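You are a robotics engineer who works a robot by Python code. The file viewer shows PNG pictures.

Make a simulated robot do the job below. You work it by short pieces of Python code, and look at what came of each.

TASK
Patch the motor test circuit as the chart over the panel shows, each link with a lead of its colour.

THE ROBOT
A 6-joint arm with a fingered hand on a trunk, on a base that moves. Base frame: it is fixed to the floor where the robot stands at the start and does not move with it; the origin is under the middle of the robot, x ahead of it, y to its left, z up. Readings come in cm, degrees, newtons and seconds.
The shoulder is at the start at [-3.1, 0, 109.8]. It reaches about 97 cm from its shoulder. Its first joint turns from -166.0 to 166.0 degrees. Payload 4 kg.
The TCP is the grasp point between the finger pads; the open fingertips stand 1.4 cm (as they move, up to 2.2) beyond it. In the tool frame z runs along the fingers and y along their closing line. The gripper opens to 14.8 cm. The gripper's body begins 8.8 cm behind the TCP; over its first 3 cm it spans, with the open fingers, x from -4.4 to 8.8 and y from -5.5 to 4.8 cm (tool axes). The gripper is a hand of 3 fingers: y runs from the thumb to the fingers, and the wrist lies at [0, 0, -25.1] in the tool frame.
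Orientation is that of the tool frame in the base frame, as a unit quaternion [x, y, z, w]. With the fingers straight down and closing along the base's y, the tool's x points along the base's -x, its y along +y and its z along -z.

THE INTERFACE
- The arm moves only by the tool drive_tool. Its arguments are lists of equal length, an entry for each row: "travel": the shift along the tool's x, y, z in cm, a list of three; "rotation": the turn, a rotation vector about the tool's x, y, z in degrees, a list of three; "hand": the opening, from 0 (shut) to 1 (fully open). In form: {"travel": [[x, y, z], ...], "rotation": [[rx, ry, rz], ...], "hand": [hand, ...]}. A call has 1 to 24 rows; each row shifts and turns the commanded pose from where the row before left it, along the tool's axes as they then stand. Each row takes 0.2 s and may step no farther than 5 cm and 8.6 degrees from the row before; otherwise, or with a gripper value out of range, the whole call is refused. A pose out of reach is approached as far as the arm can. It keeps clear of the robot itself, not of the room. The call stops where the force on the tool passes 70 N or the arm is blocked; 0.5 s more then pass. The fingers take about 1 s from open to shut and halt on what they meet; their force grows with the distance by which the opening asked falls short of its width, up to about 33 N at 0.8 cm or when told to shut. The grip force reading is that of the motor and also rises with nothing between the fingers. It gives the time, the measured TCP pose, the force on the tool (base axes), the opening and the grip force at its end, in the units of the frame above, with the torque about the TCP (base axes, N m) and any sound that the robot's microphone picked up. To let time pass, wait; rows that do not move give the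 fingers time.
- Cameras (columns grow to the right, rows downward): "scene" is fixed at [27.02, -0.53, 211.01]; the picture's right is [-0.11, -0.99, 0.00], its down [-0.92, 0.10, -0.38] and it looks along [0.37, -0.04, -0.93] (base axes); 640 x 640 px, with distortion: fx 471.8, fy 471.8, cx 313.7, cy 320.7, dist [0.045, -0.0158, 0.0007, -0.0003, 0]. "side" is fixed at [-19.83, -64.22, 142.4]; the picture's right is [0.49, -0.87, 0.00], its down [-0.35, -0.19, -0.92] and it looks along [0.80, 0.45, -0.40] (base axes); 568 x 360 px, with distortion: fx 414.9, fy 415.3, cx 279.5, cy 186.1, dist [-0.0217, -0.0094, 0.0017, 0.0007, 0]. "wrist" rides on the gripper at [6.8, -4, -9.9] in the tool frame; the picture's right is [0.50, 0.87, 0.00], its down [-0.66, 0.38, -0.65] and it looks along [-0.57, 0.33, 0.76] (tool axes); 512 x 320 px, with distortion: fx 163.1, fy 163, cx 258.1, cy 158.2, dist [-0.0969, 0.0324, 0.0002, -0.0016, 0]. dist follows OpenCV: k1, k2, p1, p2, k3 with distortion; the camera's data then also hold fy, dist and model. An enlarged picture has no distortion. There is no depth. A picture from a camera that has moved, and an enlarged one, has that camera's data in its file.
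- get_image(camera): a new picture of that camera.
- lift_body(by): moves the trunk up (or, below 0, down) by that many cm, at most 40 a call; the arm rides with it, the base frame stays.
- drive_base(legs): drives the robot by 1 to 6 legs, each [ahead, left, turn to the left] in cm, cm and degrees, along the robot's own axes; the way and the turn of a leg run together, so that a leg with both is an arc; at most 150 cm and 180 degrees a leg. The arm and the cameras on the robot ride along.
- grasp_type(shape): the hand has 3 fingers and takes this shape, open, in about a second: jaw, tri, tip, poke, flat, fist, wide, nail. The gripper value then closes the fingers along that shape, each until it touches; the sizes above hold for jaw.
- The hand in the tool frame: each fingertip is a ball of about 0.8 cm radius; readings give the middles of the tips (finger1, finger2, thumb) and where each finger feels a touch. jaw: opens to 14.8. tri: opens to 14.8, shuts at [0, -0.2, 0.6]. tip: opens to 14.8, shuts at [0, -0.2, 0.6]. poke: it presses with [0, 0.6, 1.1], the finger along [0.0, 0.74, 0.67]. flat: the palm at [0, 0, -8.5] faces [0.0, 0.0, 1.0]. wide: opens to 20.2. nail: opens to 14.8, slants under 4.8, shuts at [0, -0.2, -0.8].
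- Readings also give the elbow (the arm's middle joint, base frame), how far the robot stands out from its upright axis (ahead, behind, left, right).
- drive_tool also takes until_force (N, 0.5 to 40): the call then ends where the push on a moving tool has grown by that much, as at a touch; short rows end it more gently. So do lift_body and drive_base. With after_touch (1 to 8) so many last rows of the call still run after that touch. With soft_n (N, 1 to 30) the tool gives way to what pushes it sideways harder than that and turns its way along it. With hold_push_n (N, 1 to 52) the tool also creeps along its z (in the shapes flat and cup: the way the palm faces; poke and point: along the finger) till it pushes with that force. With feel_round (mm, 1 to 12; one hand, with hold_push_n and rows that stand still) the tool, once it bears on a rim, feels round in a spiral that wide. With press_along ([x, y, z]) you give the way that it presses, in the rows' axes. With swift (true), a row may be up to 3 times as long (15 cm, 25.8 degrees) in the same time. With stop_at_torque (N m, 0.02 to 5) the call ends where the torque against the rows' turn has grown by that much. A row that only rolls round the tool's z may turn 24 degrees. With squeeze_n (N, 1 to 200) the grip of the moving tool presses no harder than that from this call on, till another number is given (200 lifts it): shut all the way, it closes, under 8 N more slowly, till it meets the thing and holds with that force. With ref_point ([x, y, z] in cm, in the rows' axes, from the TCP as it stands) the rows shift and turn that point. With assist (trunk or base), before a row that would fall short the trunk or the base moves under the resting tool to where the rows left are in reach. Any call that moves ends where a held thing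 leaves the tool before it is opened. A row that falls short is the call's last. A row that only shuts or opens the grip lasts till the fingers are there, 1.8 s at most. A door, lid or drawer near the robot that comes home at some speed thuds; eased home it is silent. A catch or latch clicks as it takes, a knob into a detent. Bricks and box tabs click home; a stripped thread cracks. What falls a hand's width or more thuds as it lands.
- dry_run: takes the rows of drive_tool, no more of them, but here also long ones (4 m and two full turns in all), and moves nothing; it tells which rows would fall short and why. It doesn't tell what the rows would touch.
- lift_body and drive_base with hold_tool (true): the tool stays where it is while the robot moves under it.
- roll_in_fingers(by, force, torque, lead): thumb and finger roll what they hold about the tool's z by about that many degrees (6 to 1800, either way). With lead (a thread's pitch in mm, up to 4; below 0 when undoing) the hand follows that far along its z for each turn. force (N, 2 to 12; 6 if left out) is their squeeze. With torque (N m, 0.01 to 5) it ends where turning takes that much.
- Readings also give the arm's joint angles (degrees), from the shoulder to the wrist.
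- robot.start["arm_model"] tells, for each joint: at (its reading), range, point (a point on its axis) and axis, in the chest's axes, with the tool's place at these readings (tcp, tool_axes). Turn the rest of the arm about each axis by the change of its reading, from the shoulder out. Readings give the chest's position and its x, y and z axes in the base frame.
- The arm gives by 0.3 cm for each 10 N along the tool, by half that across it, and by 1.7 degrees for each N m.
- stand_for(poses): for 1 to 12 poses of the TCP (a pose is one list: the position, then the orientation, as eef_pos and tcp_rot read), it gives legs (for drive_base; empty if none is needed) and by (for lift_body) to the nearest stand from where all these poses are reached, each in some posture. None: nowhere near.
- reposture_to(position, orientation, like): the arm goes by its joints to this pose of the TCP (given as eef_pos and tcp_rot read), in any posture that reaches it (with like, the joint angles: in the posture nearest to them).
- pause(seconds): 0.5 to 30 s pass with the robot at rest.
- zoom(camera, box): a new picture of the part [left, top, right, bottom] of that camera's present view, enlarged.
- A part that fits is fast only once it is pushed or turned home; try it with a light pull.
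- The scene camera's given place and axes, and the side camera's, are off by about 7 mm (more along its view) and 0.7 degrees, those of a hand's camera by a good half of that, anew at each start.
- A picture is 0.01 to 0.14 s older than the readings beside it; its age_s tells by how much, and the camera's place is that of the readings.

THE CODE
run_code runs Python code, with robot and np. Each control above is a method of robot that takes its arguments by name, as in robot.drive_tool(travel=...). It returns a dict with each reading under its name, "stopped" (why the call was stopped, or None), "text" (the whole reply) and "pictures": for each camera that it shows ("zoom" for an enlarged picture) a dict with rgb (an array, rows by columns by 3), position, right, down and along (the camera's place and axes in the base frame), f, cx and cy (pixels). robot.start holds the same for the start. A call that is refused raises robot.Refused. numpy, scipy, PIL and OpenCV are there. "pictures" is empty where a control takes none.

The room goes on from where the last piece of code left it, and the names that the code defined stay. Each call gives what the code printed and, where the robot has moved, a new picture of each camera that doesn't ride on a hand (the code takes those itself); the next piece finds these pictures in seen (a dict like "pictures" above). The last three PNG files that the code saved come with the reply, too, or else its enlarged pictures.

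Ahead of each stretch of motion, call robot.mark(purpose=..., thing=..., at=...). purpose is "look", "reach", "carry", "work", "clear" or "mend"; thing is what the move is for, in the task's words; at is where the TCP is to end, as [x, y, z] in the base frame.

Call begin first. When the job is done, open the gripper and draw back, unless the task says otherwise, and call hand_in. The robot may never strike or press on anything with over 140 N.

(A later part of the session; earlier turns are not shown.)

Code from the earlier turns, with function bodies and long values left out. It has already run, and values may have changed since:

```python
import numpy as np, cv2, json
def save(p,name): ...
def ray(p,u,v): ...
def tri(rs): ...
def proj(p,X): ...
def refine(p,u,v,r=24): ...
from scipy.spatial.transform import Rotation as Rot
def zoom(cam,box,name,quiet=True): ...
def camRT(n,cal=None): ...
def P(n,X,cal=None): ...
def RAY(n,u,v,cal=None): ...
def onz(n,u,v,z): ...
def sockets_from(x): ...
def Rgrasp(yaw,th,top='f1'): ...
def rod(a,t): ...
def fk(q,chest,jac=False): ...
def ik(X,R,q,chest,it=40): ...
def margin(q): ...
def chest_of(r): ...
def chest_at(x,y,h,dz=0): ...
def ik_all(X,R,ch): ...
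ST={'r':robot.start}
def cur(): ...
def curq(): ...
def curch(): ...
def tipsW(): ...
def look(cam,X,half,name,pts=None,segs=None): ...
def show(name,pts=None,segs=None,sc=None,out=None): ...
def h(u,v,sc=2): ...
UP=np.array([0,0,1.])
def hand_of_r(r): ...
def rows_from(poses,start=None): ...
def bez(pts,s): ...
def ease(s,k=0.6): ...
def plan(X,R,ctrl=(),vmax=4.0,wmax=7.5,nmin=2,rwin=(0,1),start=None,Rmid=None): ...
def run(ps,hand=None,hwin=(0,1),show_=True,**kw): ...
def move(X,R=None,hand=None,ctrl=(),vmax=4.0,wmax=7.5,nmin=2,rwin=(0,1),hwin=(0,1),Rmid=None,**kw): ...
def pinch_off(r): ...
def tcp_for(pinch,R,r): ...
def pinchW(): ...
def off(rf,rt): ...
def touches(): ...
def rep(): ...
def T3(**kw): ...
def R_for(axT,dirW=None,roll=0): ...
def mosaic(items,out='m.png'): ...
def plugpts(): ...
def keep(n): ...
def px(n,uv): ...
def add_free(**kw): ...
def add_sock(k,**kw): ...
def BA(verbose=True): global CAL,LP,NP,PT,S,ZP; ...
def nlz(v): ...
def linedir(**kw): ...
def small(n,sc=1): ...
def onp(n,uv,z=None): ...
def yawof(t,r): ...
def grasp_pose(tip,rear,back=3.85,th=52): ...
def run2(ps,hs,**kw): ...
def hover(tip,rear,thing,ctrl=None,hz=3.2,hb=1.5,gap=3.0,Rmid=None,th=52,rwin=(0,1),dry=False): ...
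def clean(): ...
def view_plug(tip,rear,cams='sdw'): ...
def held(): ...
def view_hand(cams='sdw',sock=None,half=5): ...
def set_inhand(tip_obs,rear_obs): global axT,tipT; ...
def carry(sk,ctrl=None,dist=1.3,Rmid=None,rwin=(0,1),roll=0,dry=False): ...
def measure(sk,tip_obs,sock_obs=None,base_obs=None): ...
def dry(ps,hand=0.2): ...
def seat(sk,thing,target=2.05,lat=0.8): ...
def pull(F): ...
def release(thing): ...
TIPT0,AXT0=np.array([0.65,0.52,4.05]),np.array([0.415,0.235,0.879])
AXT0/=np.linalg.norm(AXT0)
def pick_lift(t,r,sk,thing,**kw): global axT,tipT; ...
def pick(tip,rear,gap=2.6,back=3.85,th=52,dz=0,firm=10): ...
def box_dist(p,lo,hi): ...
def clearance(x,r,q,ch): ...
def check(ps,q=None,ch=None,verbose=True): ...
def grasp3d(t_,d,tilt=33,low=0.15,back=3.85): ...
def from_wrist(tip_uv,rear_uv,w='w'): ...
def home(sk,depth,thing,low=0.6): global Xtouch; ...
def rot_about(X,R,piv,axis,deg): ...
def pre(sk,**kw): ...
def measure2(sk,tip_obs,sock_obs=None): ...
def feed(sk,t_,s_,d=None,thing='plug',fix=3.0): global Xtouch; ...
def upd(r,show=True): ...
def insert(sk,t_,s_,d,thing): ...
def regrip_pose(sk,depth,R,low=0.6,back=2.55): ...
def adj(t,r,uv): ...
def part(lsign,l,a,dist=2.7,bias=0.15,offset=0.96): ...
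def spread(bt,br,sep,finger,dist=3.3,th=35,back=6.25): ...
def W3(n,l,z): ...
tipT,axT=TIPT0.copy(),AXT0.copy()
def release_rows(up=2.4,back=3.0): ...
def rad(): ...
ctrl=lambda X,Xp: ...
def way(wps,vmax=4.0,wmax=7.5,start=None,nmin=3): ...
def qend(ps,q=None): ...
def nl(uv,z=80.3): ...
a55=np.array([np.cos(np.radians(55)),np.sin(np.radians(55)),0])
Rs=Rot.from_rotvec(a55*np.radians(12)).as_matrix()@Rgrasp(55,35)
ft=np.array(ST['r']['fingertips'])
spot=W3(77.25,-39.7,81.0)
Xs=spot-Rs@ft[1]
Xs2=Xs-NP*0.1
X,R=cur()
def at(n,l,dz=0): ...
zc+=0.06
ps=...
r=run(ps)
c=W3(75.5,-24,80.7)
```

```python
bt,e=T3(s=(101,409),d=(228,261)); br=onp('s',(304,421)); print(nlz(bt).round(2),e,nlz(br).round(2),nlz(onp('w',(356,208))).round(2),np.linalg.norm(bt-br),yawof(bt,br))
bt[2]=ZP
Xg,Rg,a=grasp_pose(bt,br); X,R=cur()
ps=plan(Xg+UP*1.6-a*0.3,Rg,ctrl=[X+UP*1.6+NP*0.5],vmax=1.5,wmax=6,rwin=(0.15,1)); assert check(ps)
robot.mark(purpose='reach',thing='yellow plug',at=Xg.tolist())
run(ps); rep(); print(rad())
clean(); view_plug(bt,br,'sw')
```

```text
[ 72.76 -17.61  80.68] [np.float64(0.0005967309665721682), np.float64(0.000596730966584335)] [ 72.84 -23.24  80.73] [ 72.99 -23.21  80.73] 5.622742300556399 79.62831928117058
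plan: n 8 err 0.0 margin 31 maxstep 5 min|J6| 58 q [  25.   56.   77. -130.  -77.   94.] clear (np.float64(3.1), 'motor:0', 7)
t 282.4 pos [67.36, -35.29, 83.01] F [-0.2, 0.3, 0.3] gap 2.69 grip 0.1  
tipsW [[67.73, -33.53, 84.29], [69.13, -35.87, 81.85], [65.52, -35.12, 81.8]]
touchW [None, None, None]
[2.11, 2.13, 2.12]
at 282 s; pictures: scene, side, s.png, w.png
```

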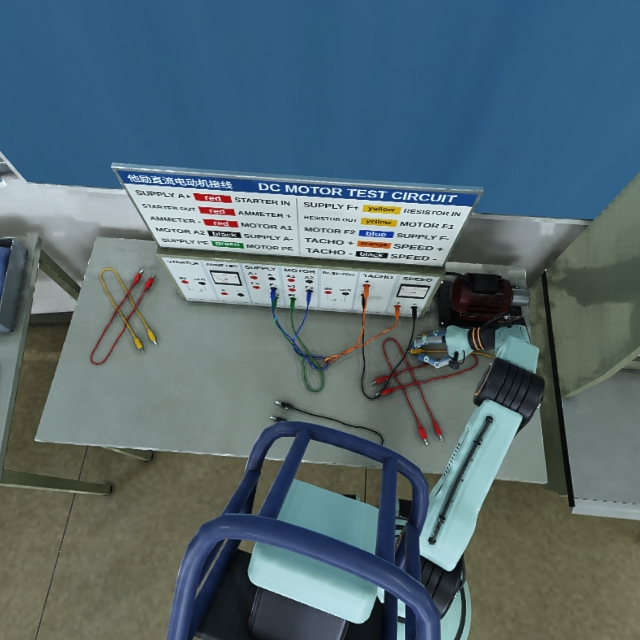

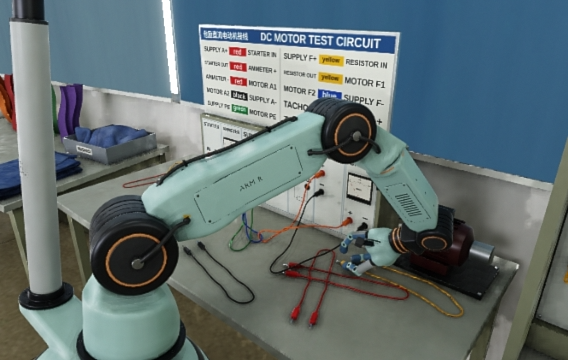

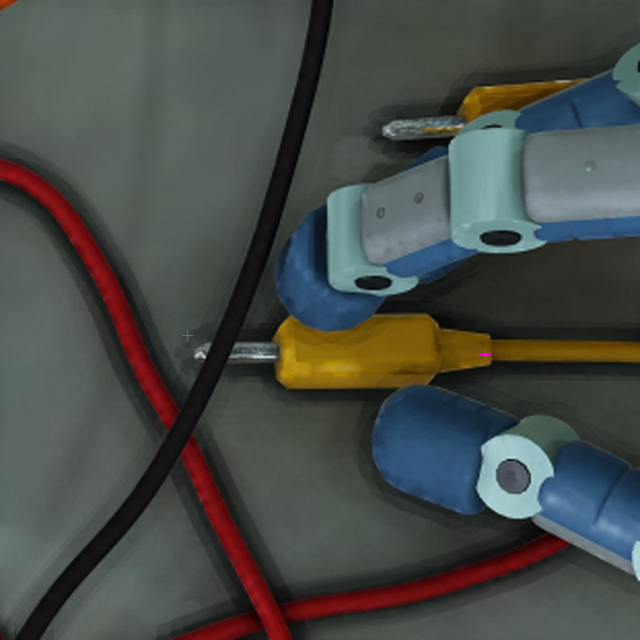

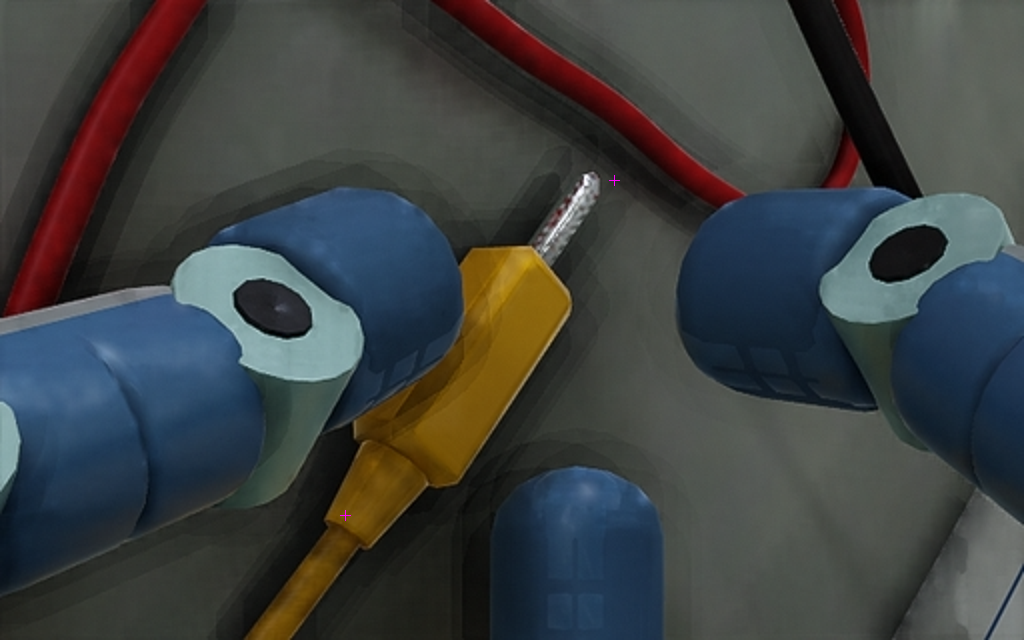

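```python
bt=(onp('s',(194,353))+onp('w',(596,175)))/2; br=(onp('s',(491,351))+onp('w',(345,535)))/2; print(nlz(bt).round(2),nlz(br).round(2),np.linalg.norm(bt-br),yawof(bt,br))
def pre_way(sk,wps,dist=1.5,vmax=3.6,dry_=False,start=None):
    Ri=R_for(axT); Xp=S[sk]-NP*dist-Ri@tipT
    w=[(x,r) if r is not None else (x,Ri) for x,r in wps(Xp)]+[(Xp,Ri)]
    ps=way(w,vmax=vmax,wmax=7.2,start=start); ps.append(ps[-1]); ok=check(ps)
    if dry_: return ps
    assert ok
    r=run(ps); print('gap',ST['r']['finger_gap'],'grip',ST['r']['grip_force']); return r
Xg,Rg,a=grasp_pose(bt,br)
wp=lambda Xp:[(Xg-a*1.2+UP*3,Rg),(W3(68,-21,94),Rgrasp(55,54)),(W3(66,-9,100),Rgrasp(15,56)),(Xp-NP*7+UP*3+LP*0.5,None),(Xp-NP*2.5+UP*0.5,None)]
tipT,axT=TIPT0.copy(),AXT0.copy()
pre_way('R_OUT',wp,dry_=True,start=(Xg,Rg))
if pick_lift(bt,br,'R_OUT','yellow plug',firm=17,gap=2.7):
    pre_way('R_OUT',wp); clean(); view_hand('sw',sock='R_OUT')
```

```text
[ 72.46 -17.78  80.73] [ 72.95 -23.37  80.73] 5.611902536862226 83.81334430033043
plan: n 21 err 0.0 margin 1 maxstep 26 min|J6| 39 q [-24.  29. 123.  33. -46.  44.] clear (np.float64(1.6), 'motor:0', 1)
t 283.4 pos [67.25, -35.34, 82.36] F [0.5, -0.7, 0.7] gap 2.69 grip 0.1  
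t 285.1 pos [67.17, -35.4, 81.65] F [-0.6, -0.4, 6.1] gap 0.97 grip 2.7  
tipsW [[67.17, -34.53, 81.88], [68.59, -35.43, 80.81], [66.16, -35.22, 80.88]]
touchW [[67.2, -34.31, 81.14], [68.04, -35.38, 80.84], [66.49, -35.07, 80.33]]
t 285.6 pos [67.19, -35.37, 81.66] F [0.1, 1.6, 5.6] gap 0.91 grip 16.9  
tipsW [[67.26, -34.6, 81.8], [68.53, -35.32, 81.03], [66.26, -35.2, 81.0]]
touchW [[67.15, -34.0, 81.27], [67.98, -35.33, 80.94], [66.76, -35.21, 81.02]]
err [-0.02  0.01 -0.02]
picked True
plan: n 21 err 0.0 margin 1 maxstep 26 min|J6| 39 q [-24.  29. 123.  33. -46.  44.] clear (np.float64(1.6), 'motor:0', 1)
Traceback (most recent call last):
  File "code105", line 14, in <module>
    pre_way('R_OUT',wp); clean(); view_hand('sw',sock='R_OUT')
    ~~~~~~~^^^^^^^^^^^^
  File "code105", line 7, in pre_way
    assert ok
           ^^
AssertionError
at 286 s; pictures: scene, side
```

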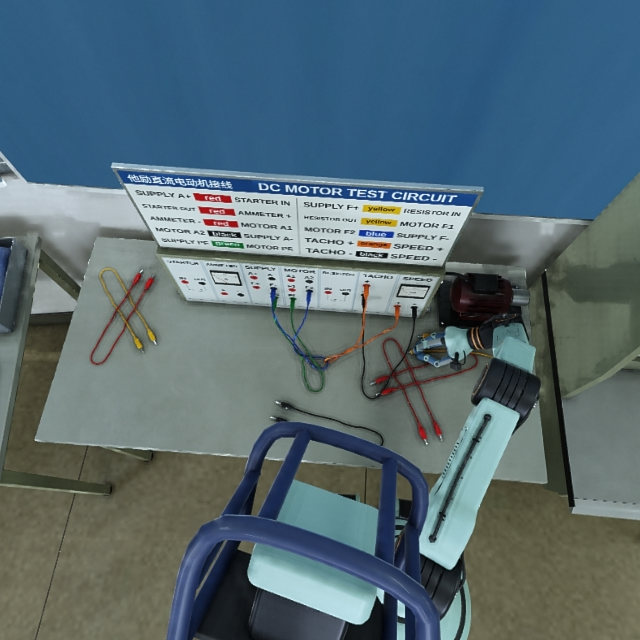

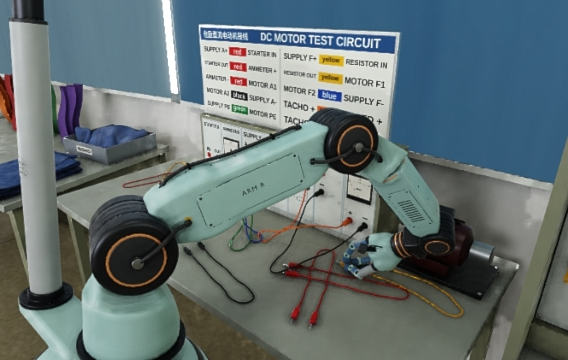

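```python
wp=lambda Xp:[(Xg-a*1.0+UP*3-NP*0.5,Rg),(W3(69,-21,94),Rgrasp(58,54)),(W3(69.5,-9,102),Rgrasp(22,56)),(Xp-NP*6+UP*3+LP*0.5,None),(Xp-NP*2.5+UP*0.5,None)]
pre_way('R_OUT',wp); clean(); view_hand('sw',sock='R_OUT')
```

```text
plan: n 20 err 0.0 margin 6 maxstep 28 min|J6| 35 q [-24.  29. 123.  33. -46.  44.] clear (np.float64(1.7), 'motor:0', 0)
t 289.9 pos [76.78, -14.19, 93.74] F [-0.1, 0.5, -0.9] gap 0.86 grip 11.6  
gap 0.86 grip 11.6
at 290 s; pictures: scene, side, s.png, w.png
```

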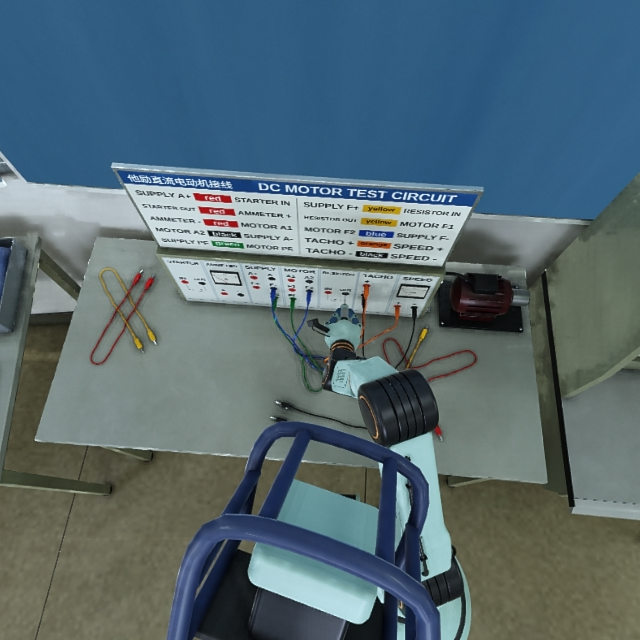

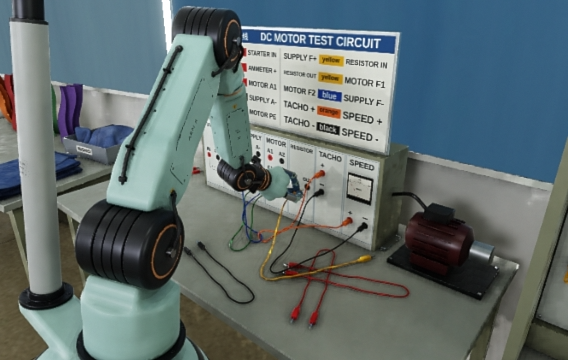

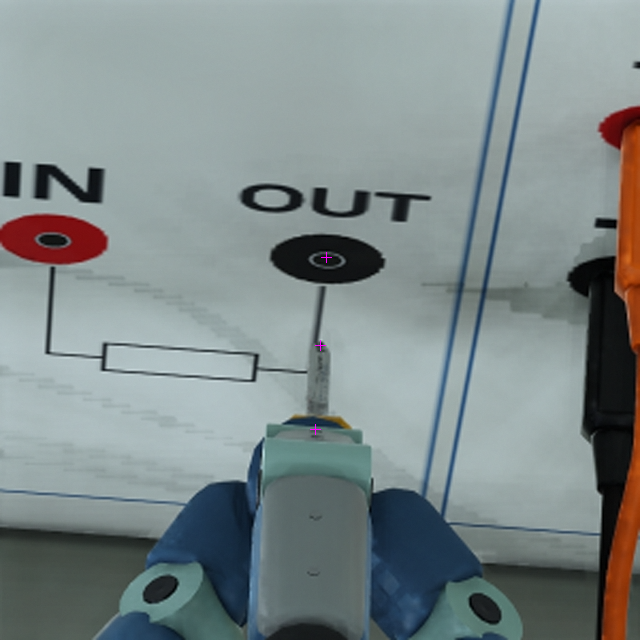

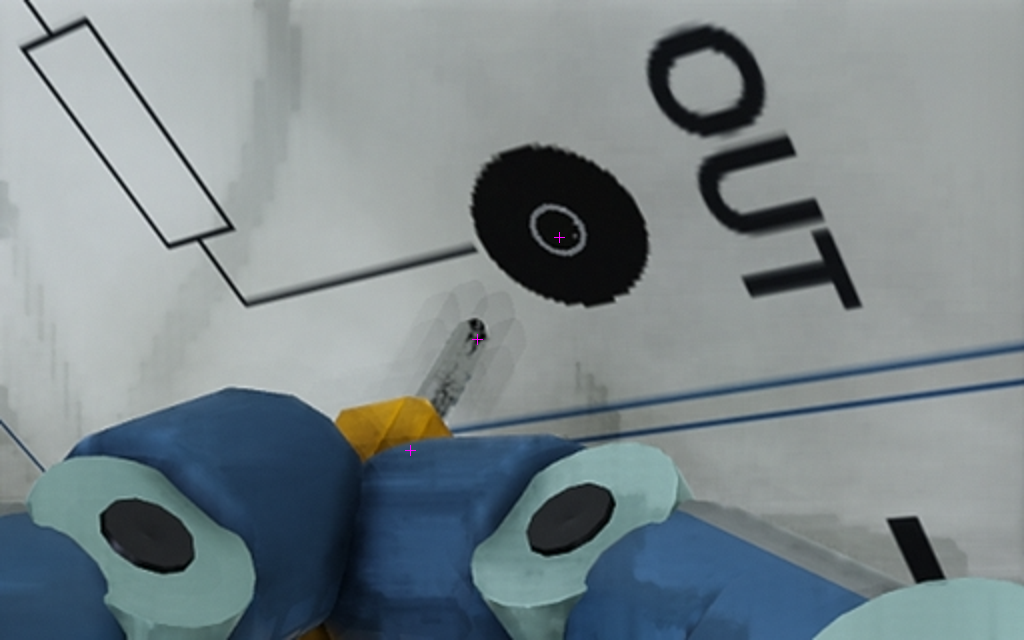

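```python
ok=insert('R_OUT',*measure2('R_OUT',dict(s=(319,339),w=(479,321)),dict(s=(327,260),w=(558,230))),'yellow plug'); print(ok)
if ok: release('yellow plug in RESISTOR OUT')
clean(); look('scene',W3(70,-15,81),20,'s'); look('side',W3(70,-15,84),24,'d')
```

```text
tip-sock [-1.38  0.03 -0.33] res [0.04 0.04] [0.06 0.06] dev [ 0.01  0.03 -0.01] behind 3.95 dir(l,z) [ 0.6 -3.7]
feed: depth [1.19 0.05 0.1 ] F [-4.1  0.4  0.3] stop False gap 0.87 tips [[-2.68, 0.27, 1.03], [-2.77, -1.0, 0.33], [-2.8, 1.13, 0.41]]
regrip shift [-0.2  -0.19 -0.86]
t 294.4 pos [79.14, -14.88, 93.09] F [0.9, 0.1, -0.6] gap 2.45 grip 0.1  
t 295.7 pos [79.18, -14.86, 93.05] F [0.3, 1.0, 1.7] gap 0.98 grip 16.5  
tips [[-2.14, 0.01, 1.03], [-2.66, -1.21, -0.42], [-2.71, 1.02, -0.6]]
t 297.1 pos [79.93, -14.88, 93.24] F [-7.3, 3.1, 2.6] gap 0.99 grip 23.8 ['heard: snap'] 
depth [1.85 0.13 0.04] F [-7.8  1.6  2.6]
t 298.5 pos [79.86, -14.99, 93.17] F [2.7, 1.8, 3.7] gap 0.98 grip 24.2  
pull depth [ 1.81  0.   -0.03] F [2.3 2.3 3.7]
True
t 301.1 pos [76.73, -14.4, 95.41] F [0.1, -0.7, 0.1] gap 2.8 grip 0.1
at 301 s; pictures: scene, side, s.png, d.png
```

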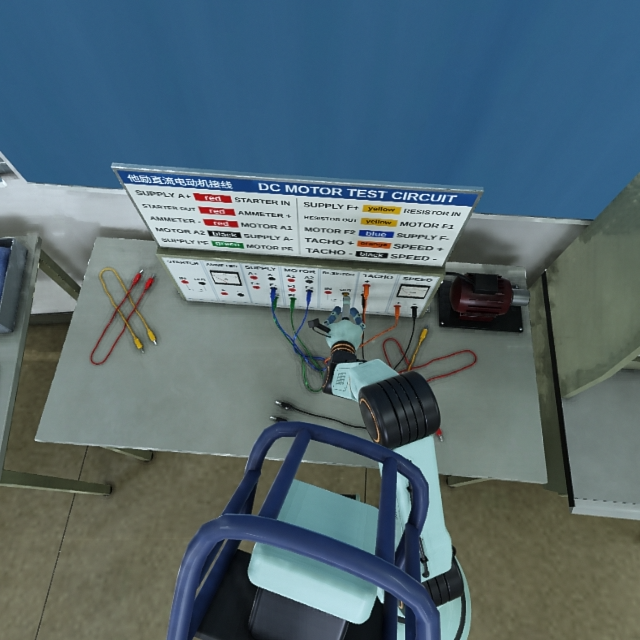

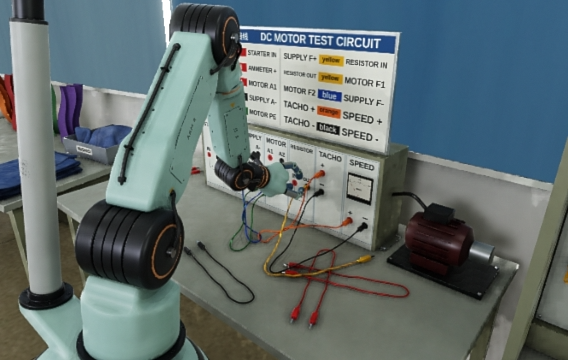

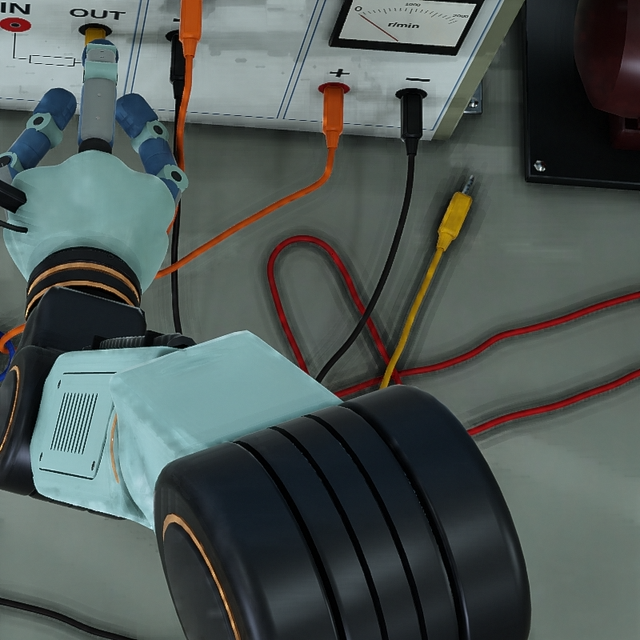

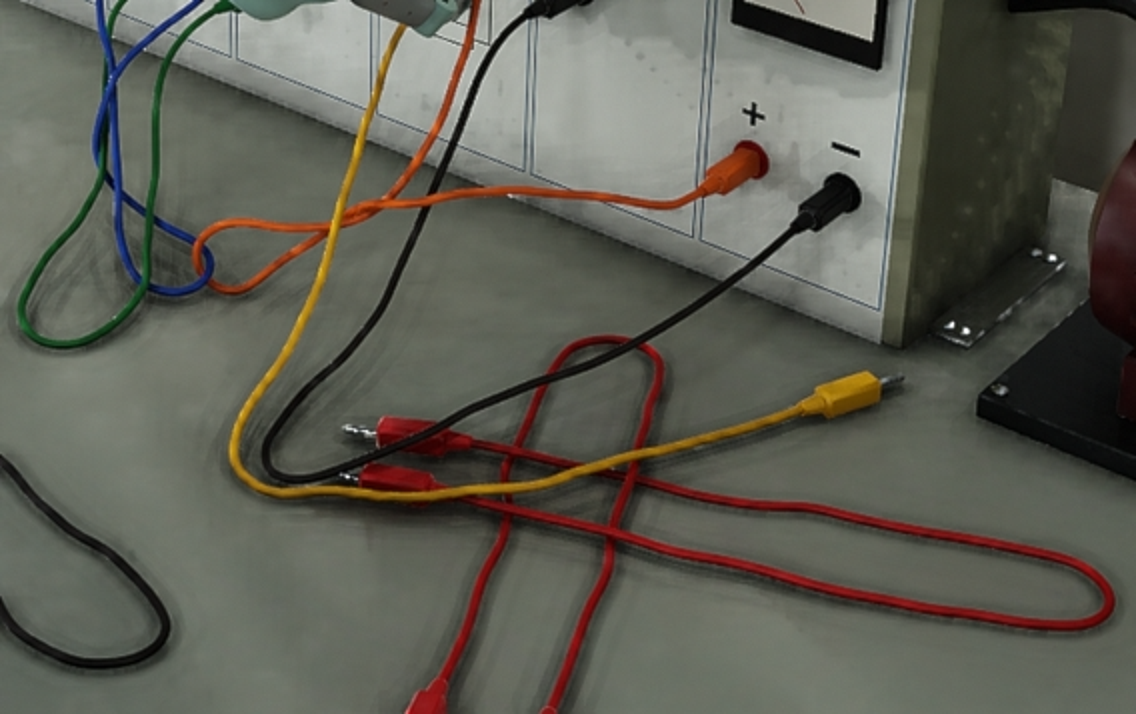

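```python
at_,e=T3(s=(472,174),d=(904,379)); ar_,e2=T3(s=(441,250),d=(800,408)); print(nlz(at_).round(2),nlz(ar_).round(2),e,e2,np.linalg.norm(at_-ar_),yawof(at_,ar_))
clean(); view_plug(at_,ar_,'sd')
Xg,Rg,a=grasp_pose(at_,ar_)
for nm,p in [('thumb tip',[0,-2.1,0.6]),('thumb j1',[0,-4,-1.3]),('thumb j2',[0,-5,-4.3]),('cam',[7.2,-4.2,-10.5]),('palm',[0,0,-10])]: print(nm,nlz(Xg+Rg@np.array(p)).round(1))
```

```text
[ 81.23 -24.19  80.51] [ 75.78 -22.15  80.84] [np.float64(0.04057377310373912), np.float64(0.04057377310372624)] [np.float64(0.0007328279397775669), np.float64(0.0007328279397971886)] 5.832298802937065 -31.80779192422913
thumb tip [ 78.1 -21.1  80.3]
thumb j1 [ 76.7 -18.8  80.7]
thumb j2 [ 74.5 -17.1  82.1]
cam [ 74.8 -14.1  91.2]
palm [ 70.3 -20.1  87.6]
at 301 s; pictures: s.png, d.png
```

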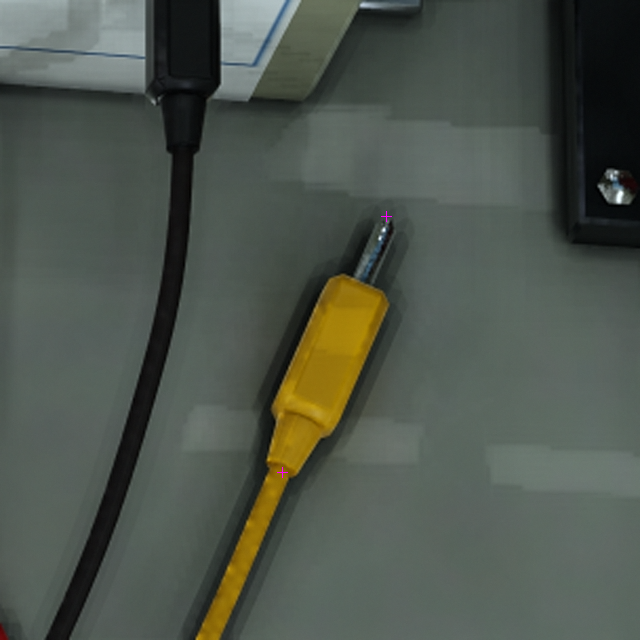

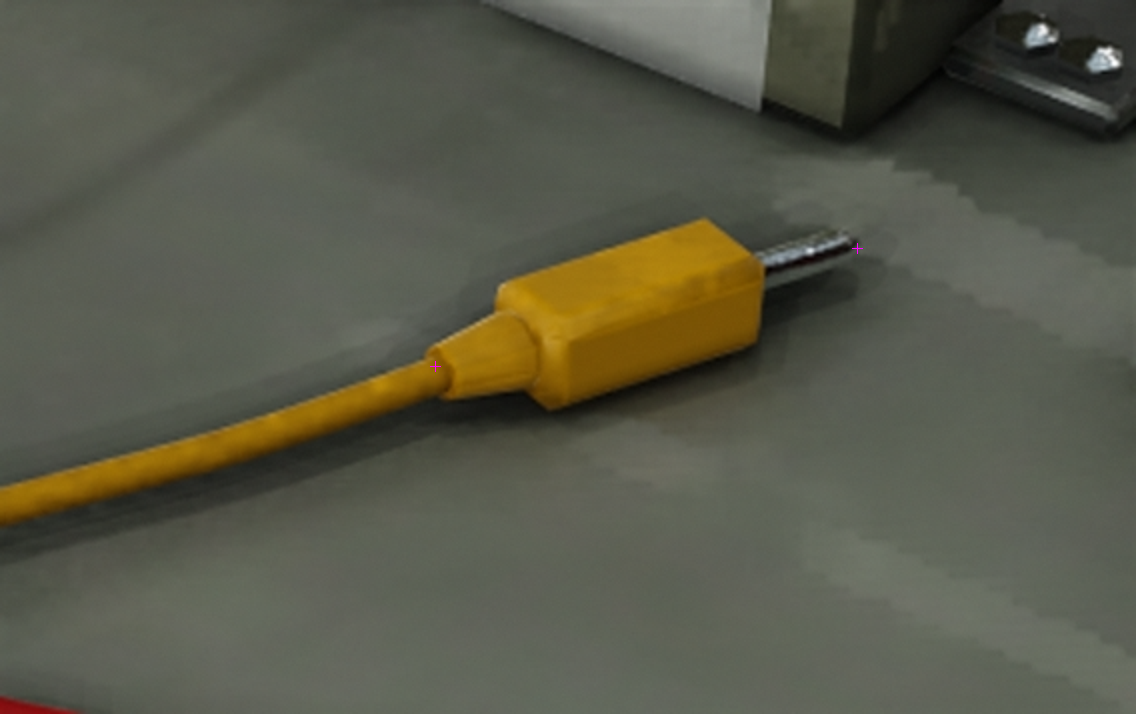

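```python
at_=(onp('s',(390,220))+onp('d',(856,238)))/2; ar_=onp('s',(283,468)); print(nlz(at_).round(2),nlz(ar_).round(2),np.linalg.norm(at_-ar_),yawof(at_,ar_))
Xg,Rg,a=grasp_pose(at_,ar_); X,R=cur()
ps=way([(W3(72.5,-0.5,101),Rgrasp(-11,58)),(W3(71.5,-12,102),Rgrasp(-18,58)),(W3(73,-25,95),Rgrasp(-28,56)),(Xg+UP*4.5-LP*4-NP*1.2,Rg),(Xg+UP*2.5-LP*2.3-NP*0.6,Rg),(Xg+UP*2.1-a*0.3,Rg)])
assert check(ps)
robot.mark(purpose='reach',thing='second yellow plug',at=Xg.tolist())
run(ps); print(rad()); clean(); view_plug(at_,ar_,'sw'); look('side',Xg,14,'d')
```

```text
[ 81.08 -24.22  80.73] [ 75.91 -22.17  80.73] 5.563295294219196 -32.84092359625706
plan: n 17 err 0.0 margin 8 maxstep 7 min|J6| 35 q [ -0.  38. 123.  26. -42.  54.] clear (np.float64(5.4), 'SP+:3', 16)
t 304.9 pos [71.33, -37.48, 83.96] F [-0.8, -0.8, -0.7] gap 2.78 grip 0.1  
[2.21, 2.2, 2.28]
at 305 s; pictures: scene, side, s.png, w.png, d.png
```

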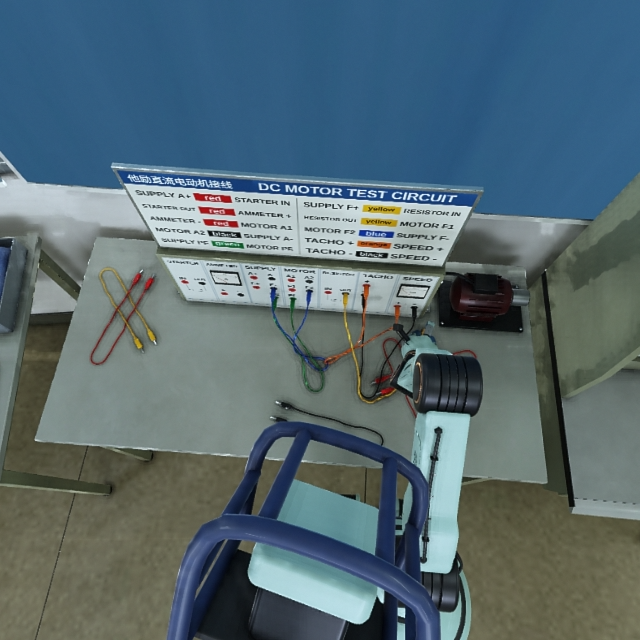

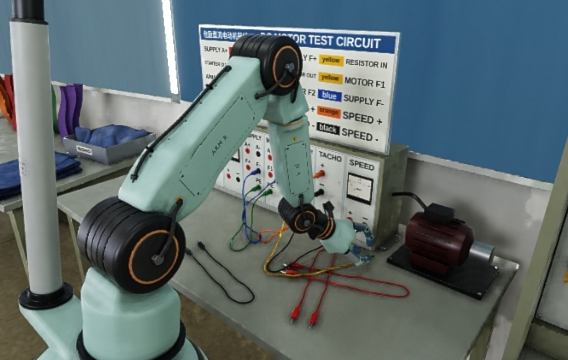

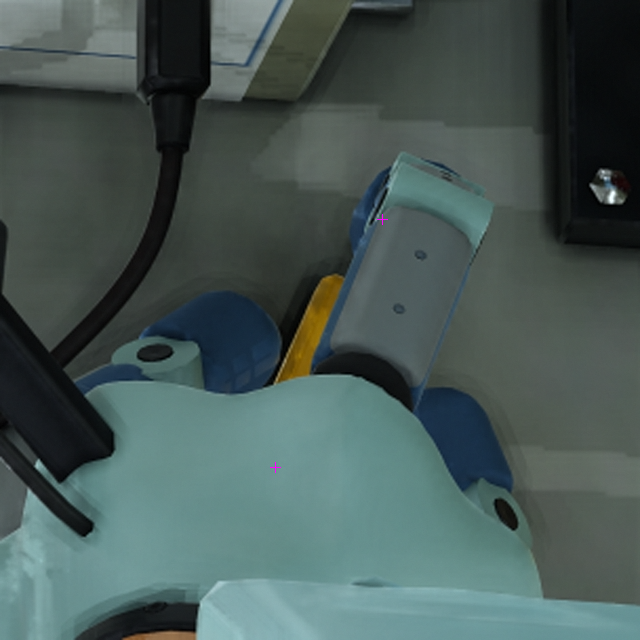

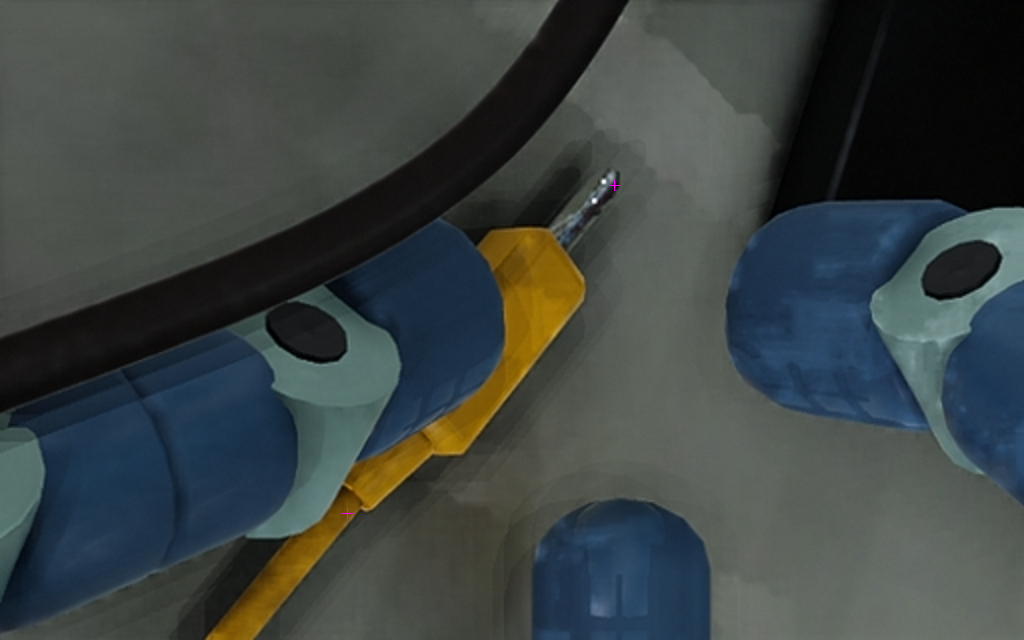

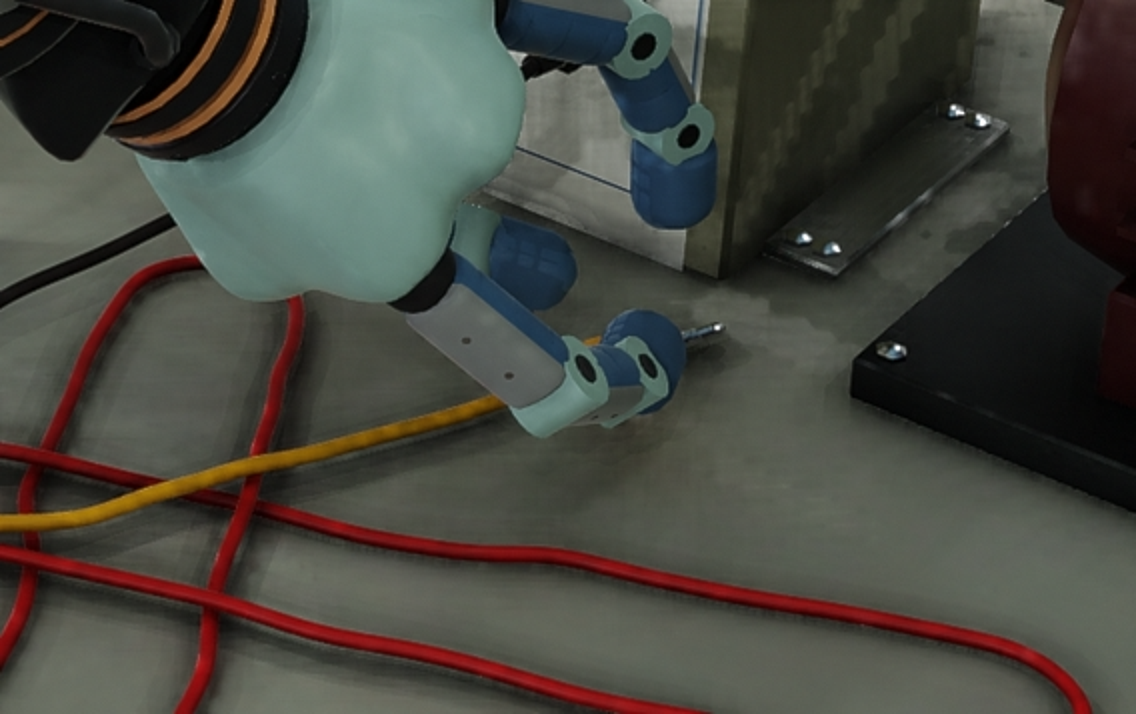

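```python
at_,ar_=adj(at_,ar_,(614,174))
Xg,Rg,a=grasp_pose(at_,ar_)
if pick_lift(at_,ar_,'MF1','second yellow plug',firm=17,gap=2.8):
    ps=way([(Xg+UP*2.2-LP*1.0-NP*0.3,Rg),(Xg+UP*5.5-LP*3.5-NP*1.5,Rg),(W3(73,-25,97),Rgrasp(-26,57)),(W3(72,-16,109),Rgrasp(-14,60))],vmax=3.6)
    assert check(ps); r=run(ps)
    if not r['stopped']:
        upd(robot.drive_base(legs=[[0,16,0]])); print(nlz(cur()[0]).round(1),ST['r']['robot x, y, heading'])
        wp=lambda Xp:[(W3(71,11,107),Rgrasp(-11,58)),(Xp-NP*6+UP*4,None),(Xp-NP*2.5+UP*0.6,None)]
        pre_way('MF1',wp); clean(); view_hand('sw',sock='MF1')
```

```text
adj [0.13 0.04 0.  ]
t 305.9 pos [71.7, -37.31, 82.05] F [0.4, -0.8, -0.5] gap 2.78 grip 0.0  
t 307.7 pos [71.56, -37.29, 81.76] F [0.3, 0.2, 4.6] gap 0.83 grip 3.1  
tipsW [[72.3, -37.83, 81.87], [70.81, -38.4, 80.93], [72.2, -36.34, 80.91]]
touchW [[72.59, -37.89, 81.19], [71.14, -37.91, 80.97], [71.87, -36.86, 80.97]]
t 308.6 pos [71.59, -37.28, 81.8] F [0.3, 0.3, 5.7] gap 0.67 grip 13.4  
tipsW [[72.23, -37.7, 81.81], [70.84, -38.4, 81.01], [72.16, -36.52, 81.04]]
touchW [[72.58, -38.04, 81.17], [71.09, -38.0, 81.04], [71.89, -36.94, 81.1]]
err [-0.16  0.1   0.12]
picked True
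plan: n 13 err 0.0 margin 9 maxstep 5 min|J6| 23 q [ -1.  -3. 137.   9. -23.  53.] clear (np.float64(4.3), 'SP+:3', 0)
t 311.7 pos [67.43, -29.85, 108.86] F [0.9, -0.9, 0.1] gap 0.71 grip 12.2  
t 314.1 pos [70.41, -14.58, 108.85] F [0.6, -0.6, -0.5] gap 0.67 grip 11.6  
[ 71.9  -0.6 108.8] [21.6, -4.13, -11.4]
plan: n 13 err 0.0 margin 10 maxstep 10 min|J6| 23 q [-23.  29. 124.  31. -46.  46.] clear (np.float64(8.7), 'SF-:2', 11)
t 317.5 pos [79.6, 0.43, 93.87] F [0.0, 0.7, -0.4] gap 0.68 grip 12.3  
gap 0.68 grip 12.3
at 318 s; pictures: scene, side, s.png, w.png
```

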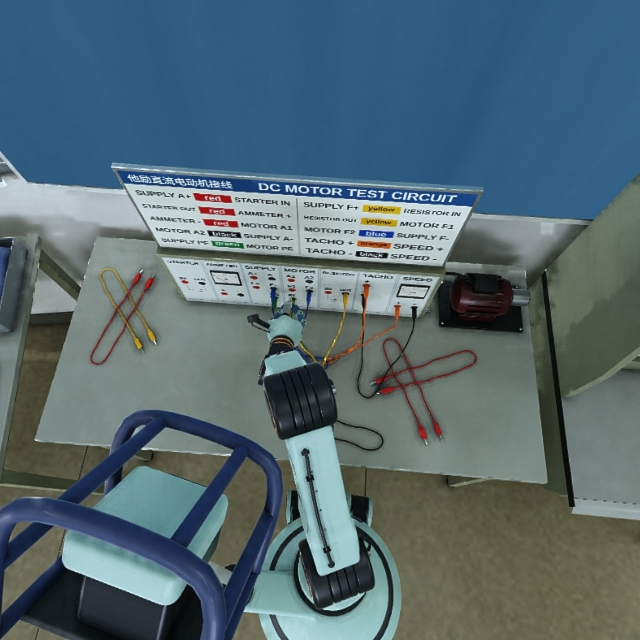

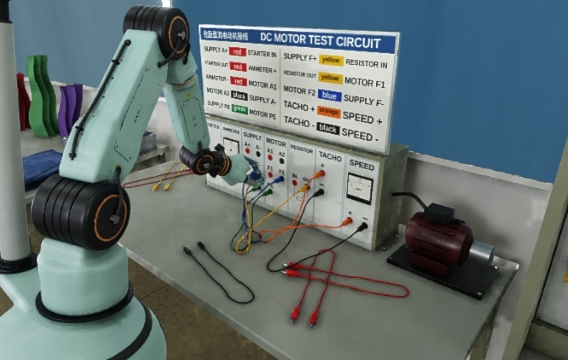

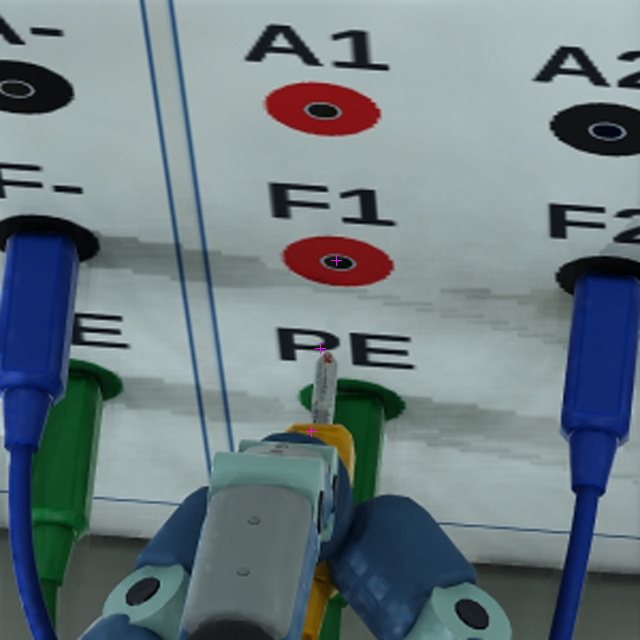

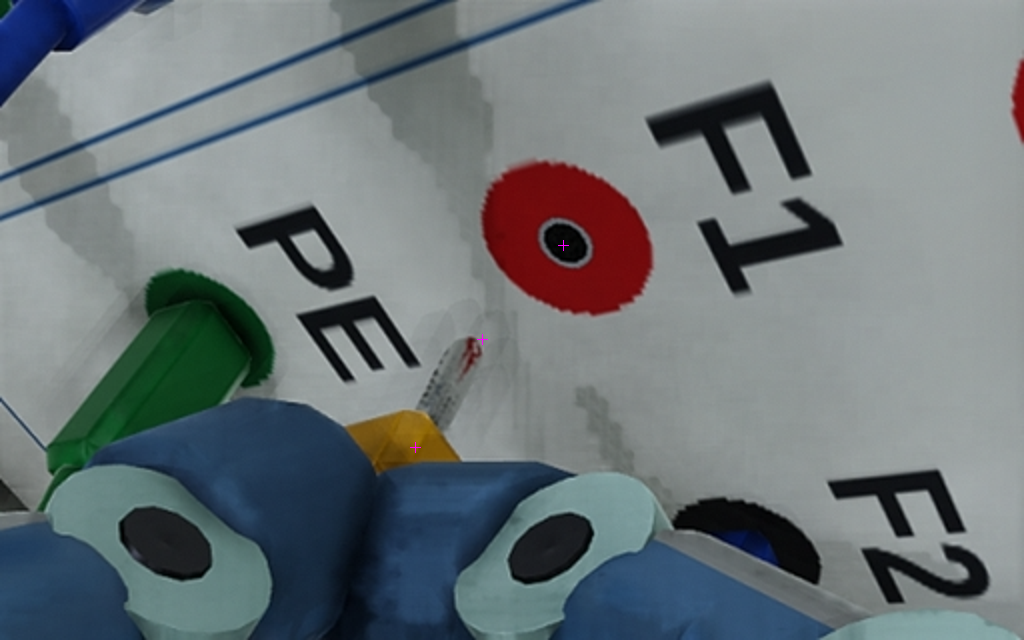

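```python
ok=insert('MF1',*measure2('MF1',dict(s=(327,352),w=(473,338)),dict(s=(338,263),w=(566,243))),'yellow plug'); print(ok)
if ok: release('yellow plug in MOTOR F1')
clean(); look('scene',W3(52,10,81),20,'s'); look('side',W3(58,8,82),24,'d'); look('wrist',S['MF1']-NP*2,7,'w')
```

```text
tip-sock [-1.52  0.06 -0.44] res [0.05 0.05] [0.05 0.05] dev [-0.03 -0.01  0.03] behind 3.93 dir(l,z) [-2.  -6.1]
feed: depth [1.27 0.03 0.27] F [-2.4  2.6  4.2] stop False gap 0.61 tips [[-2.93, 0.12, 0.96], [-2.81, -0.71, 0.97], [-2.79, 0.82, 0.79]]
regrip shift [-0.24 -0.09 -1.12]
t 322.6 pos [81.95, -0.26, 93.14] F [-0.2, 0.6, 0.6] gap 2.51 grip 0.1  
t 323.8 pos [81.98, -0.27, 93.19] F [0.1, 0.8, 1.7] gap 0.85 grip 16.5  
tips [[-2.16, 0.11, 1.0], [-2.79, -1.04, -0.39], [-2.85, 1.16, -0.53]]
t 325.2 pos [82.65, -0.35, 93.24] F [-13.8, 5.0, 5.1] gap 0.84 grip 23.8  
depth [ 1.84  0.05 -0.1 ] F [-14.5   2.2   5.1]
t 325.8 pos [82.67, -0.39, 93.4] F [-12.4, 7.2, 5.4] gap 0.84 grip 24.4  
depth [1.87 0.02 0.06] F [-13.6   4.6   5.4]
t 326.3 pos [82.9, -0.49, 93.35] F [-11.5, 5.7, 5.1] gap 0.84 grip 24.0 ['heard: snap'] 
depth [ 2.12 -0.04  0.01] F [-12.4   3.4   5.1]
t 328.1 pos [82.86, -0.31, 93.29] F [-0.3, 2.4, 4.6] gap 0.85 grip 23.3  
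pull depth [ 2.04  0.13 -0.05] F [-0.8  2.3  4.6]
True
t 330.6 pos [79.75, 0.05, 95.5] F [0.3, -0.2, -0.1] gap 2.63 grip 0.1
at 331 s; pictures: scene, side, s.png, d.png, w.png
```

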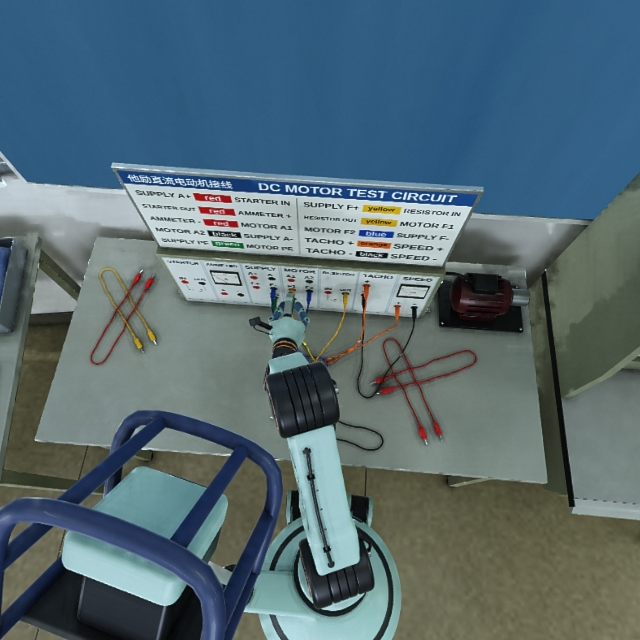

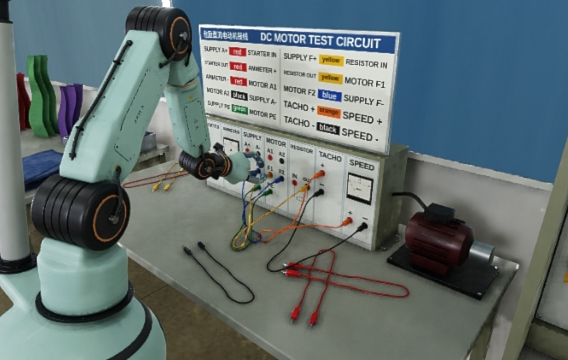

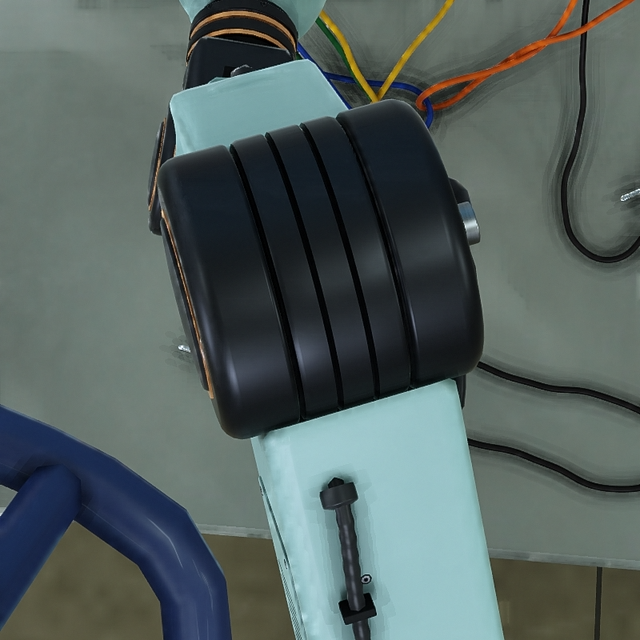

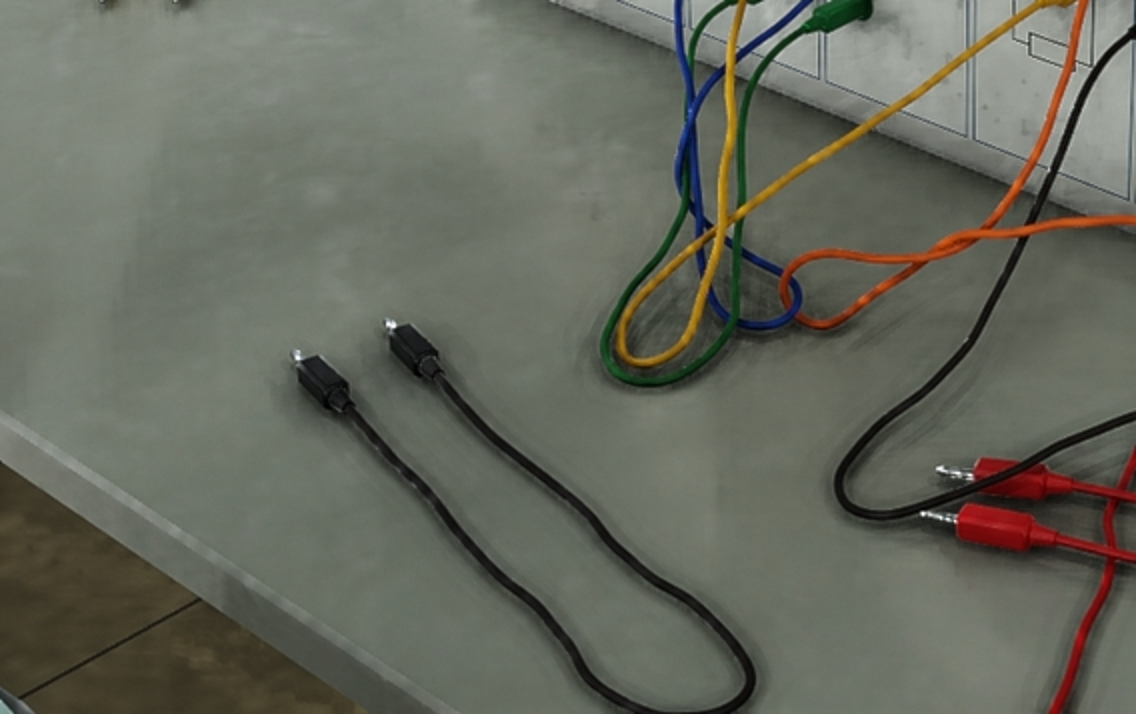

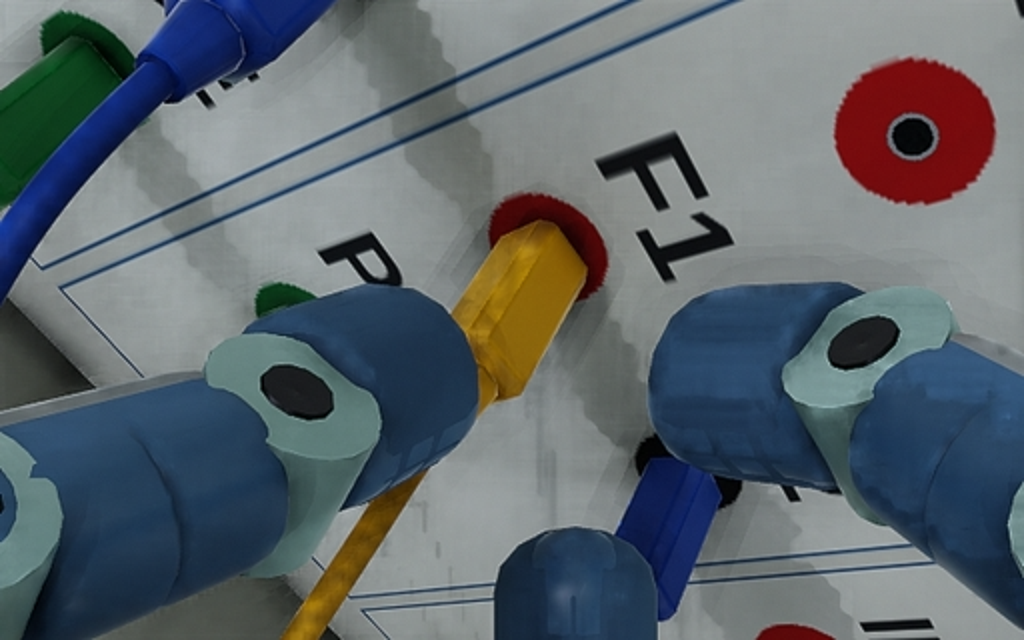

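```python
clean(); look('side',W3(52,16,80.7),7,'d')
ka_t,ka_r=W3(54,19,ZP),W3(53,14,ZP)
```

```text
at 331 s; pictures: d.png
```

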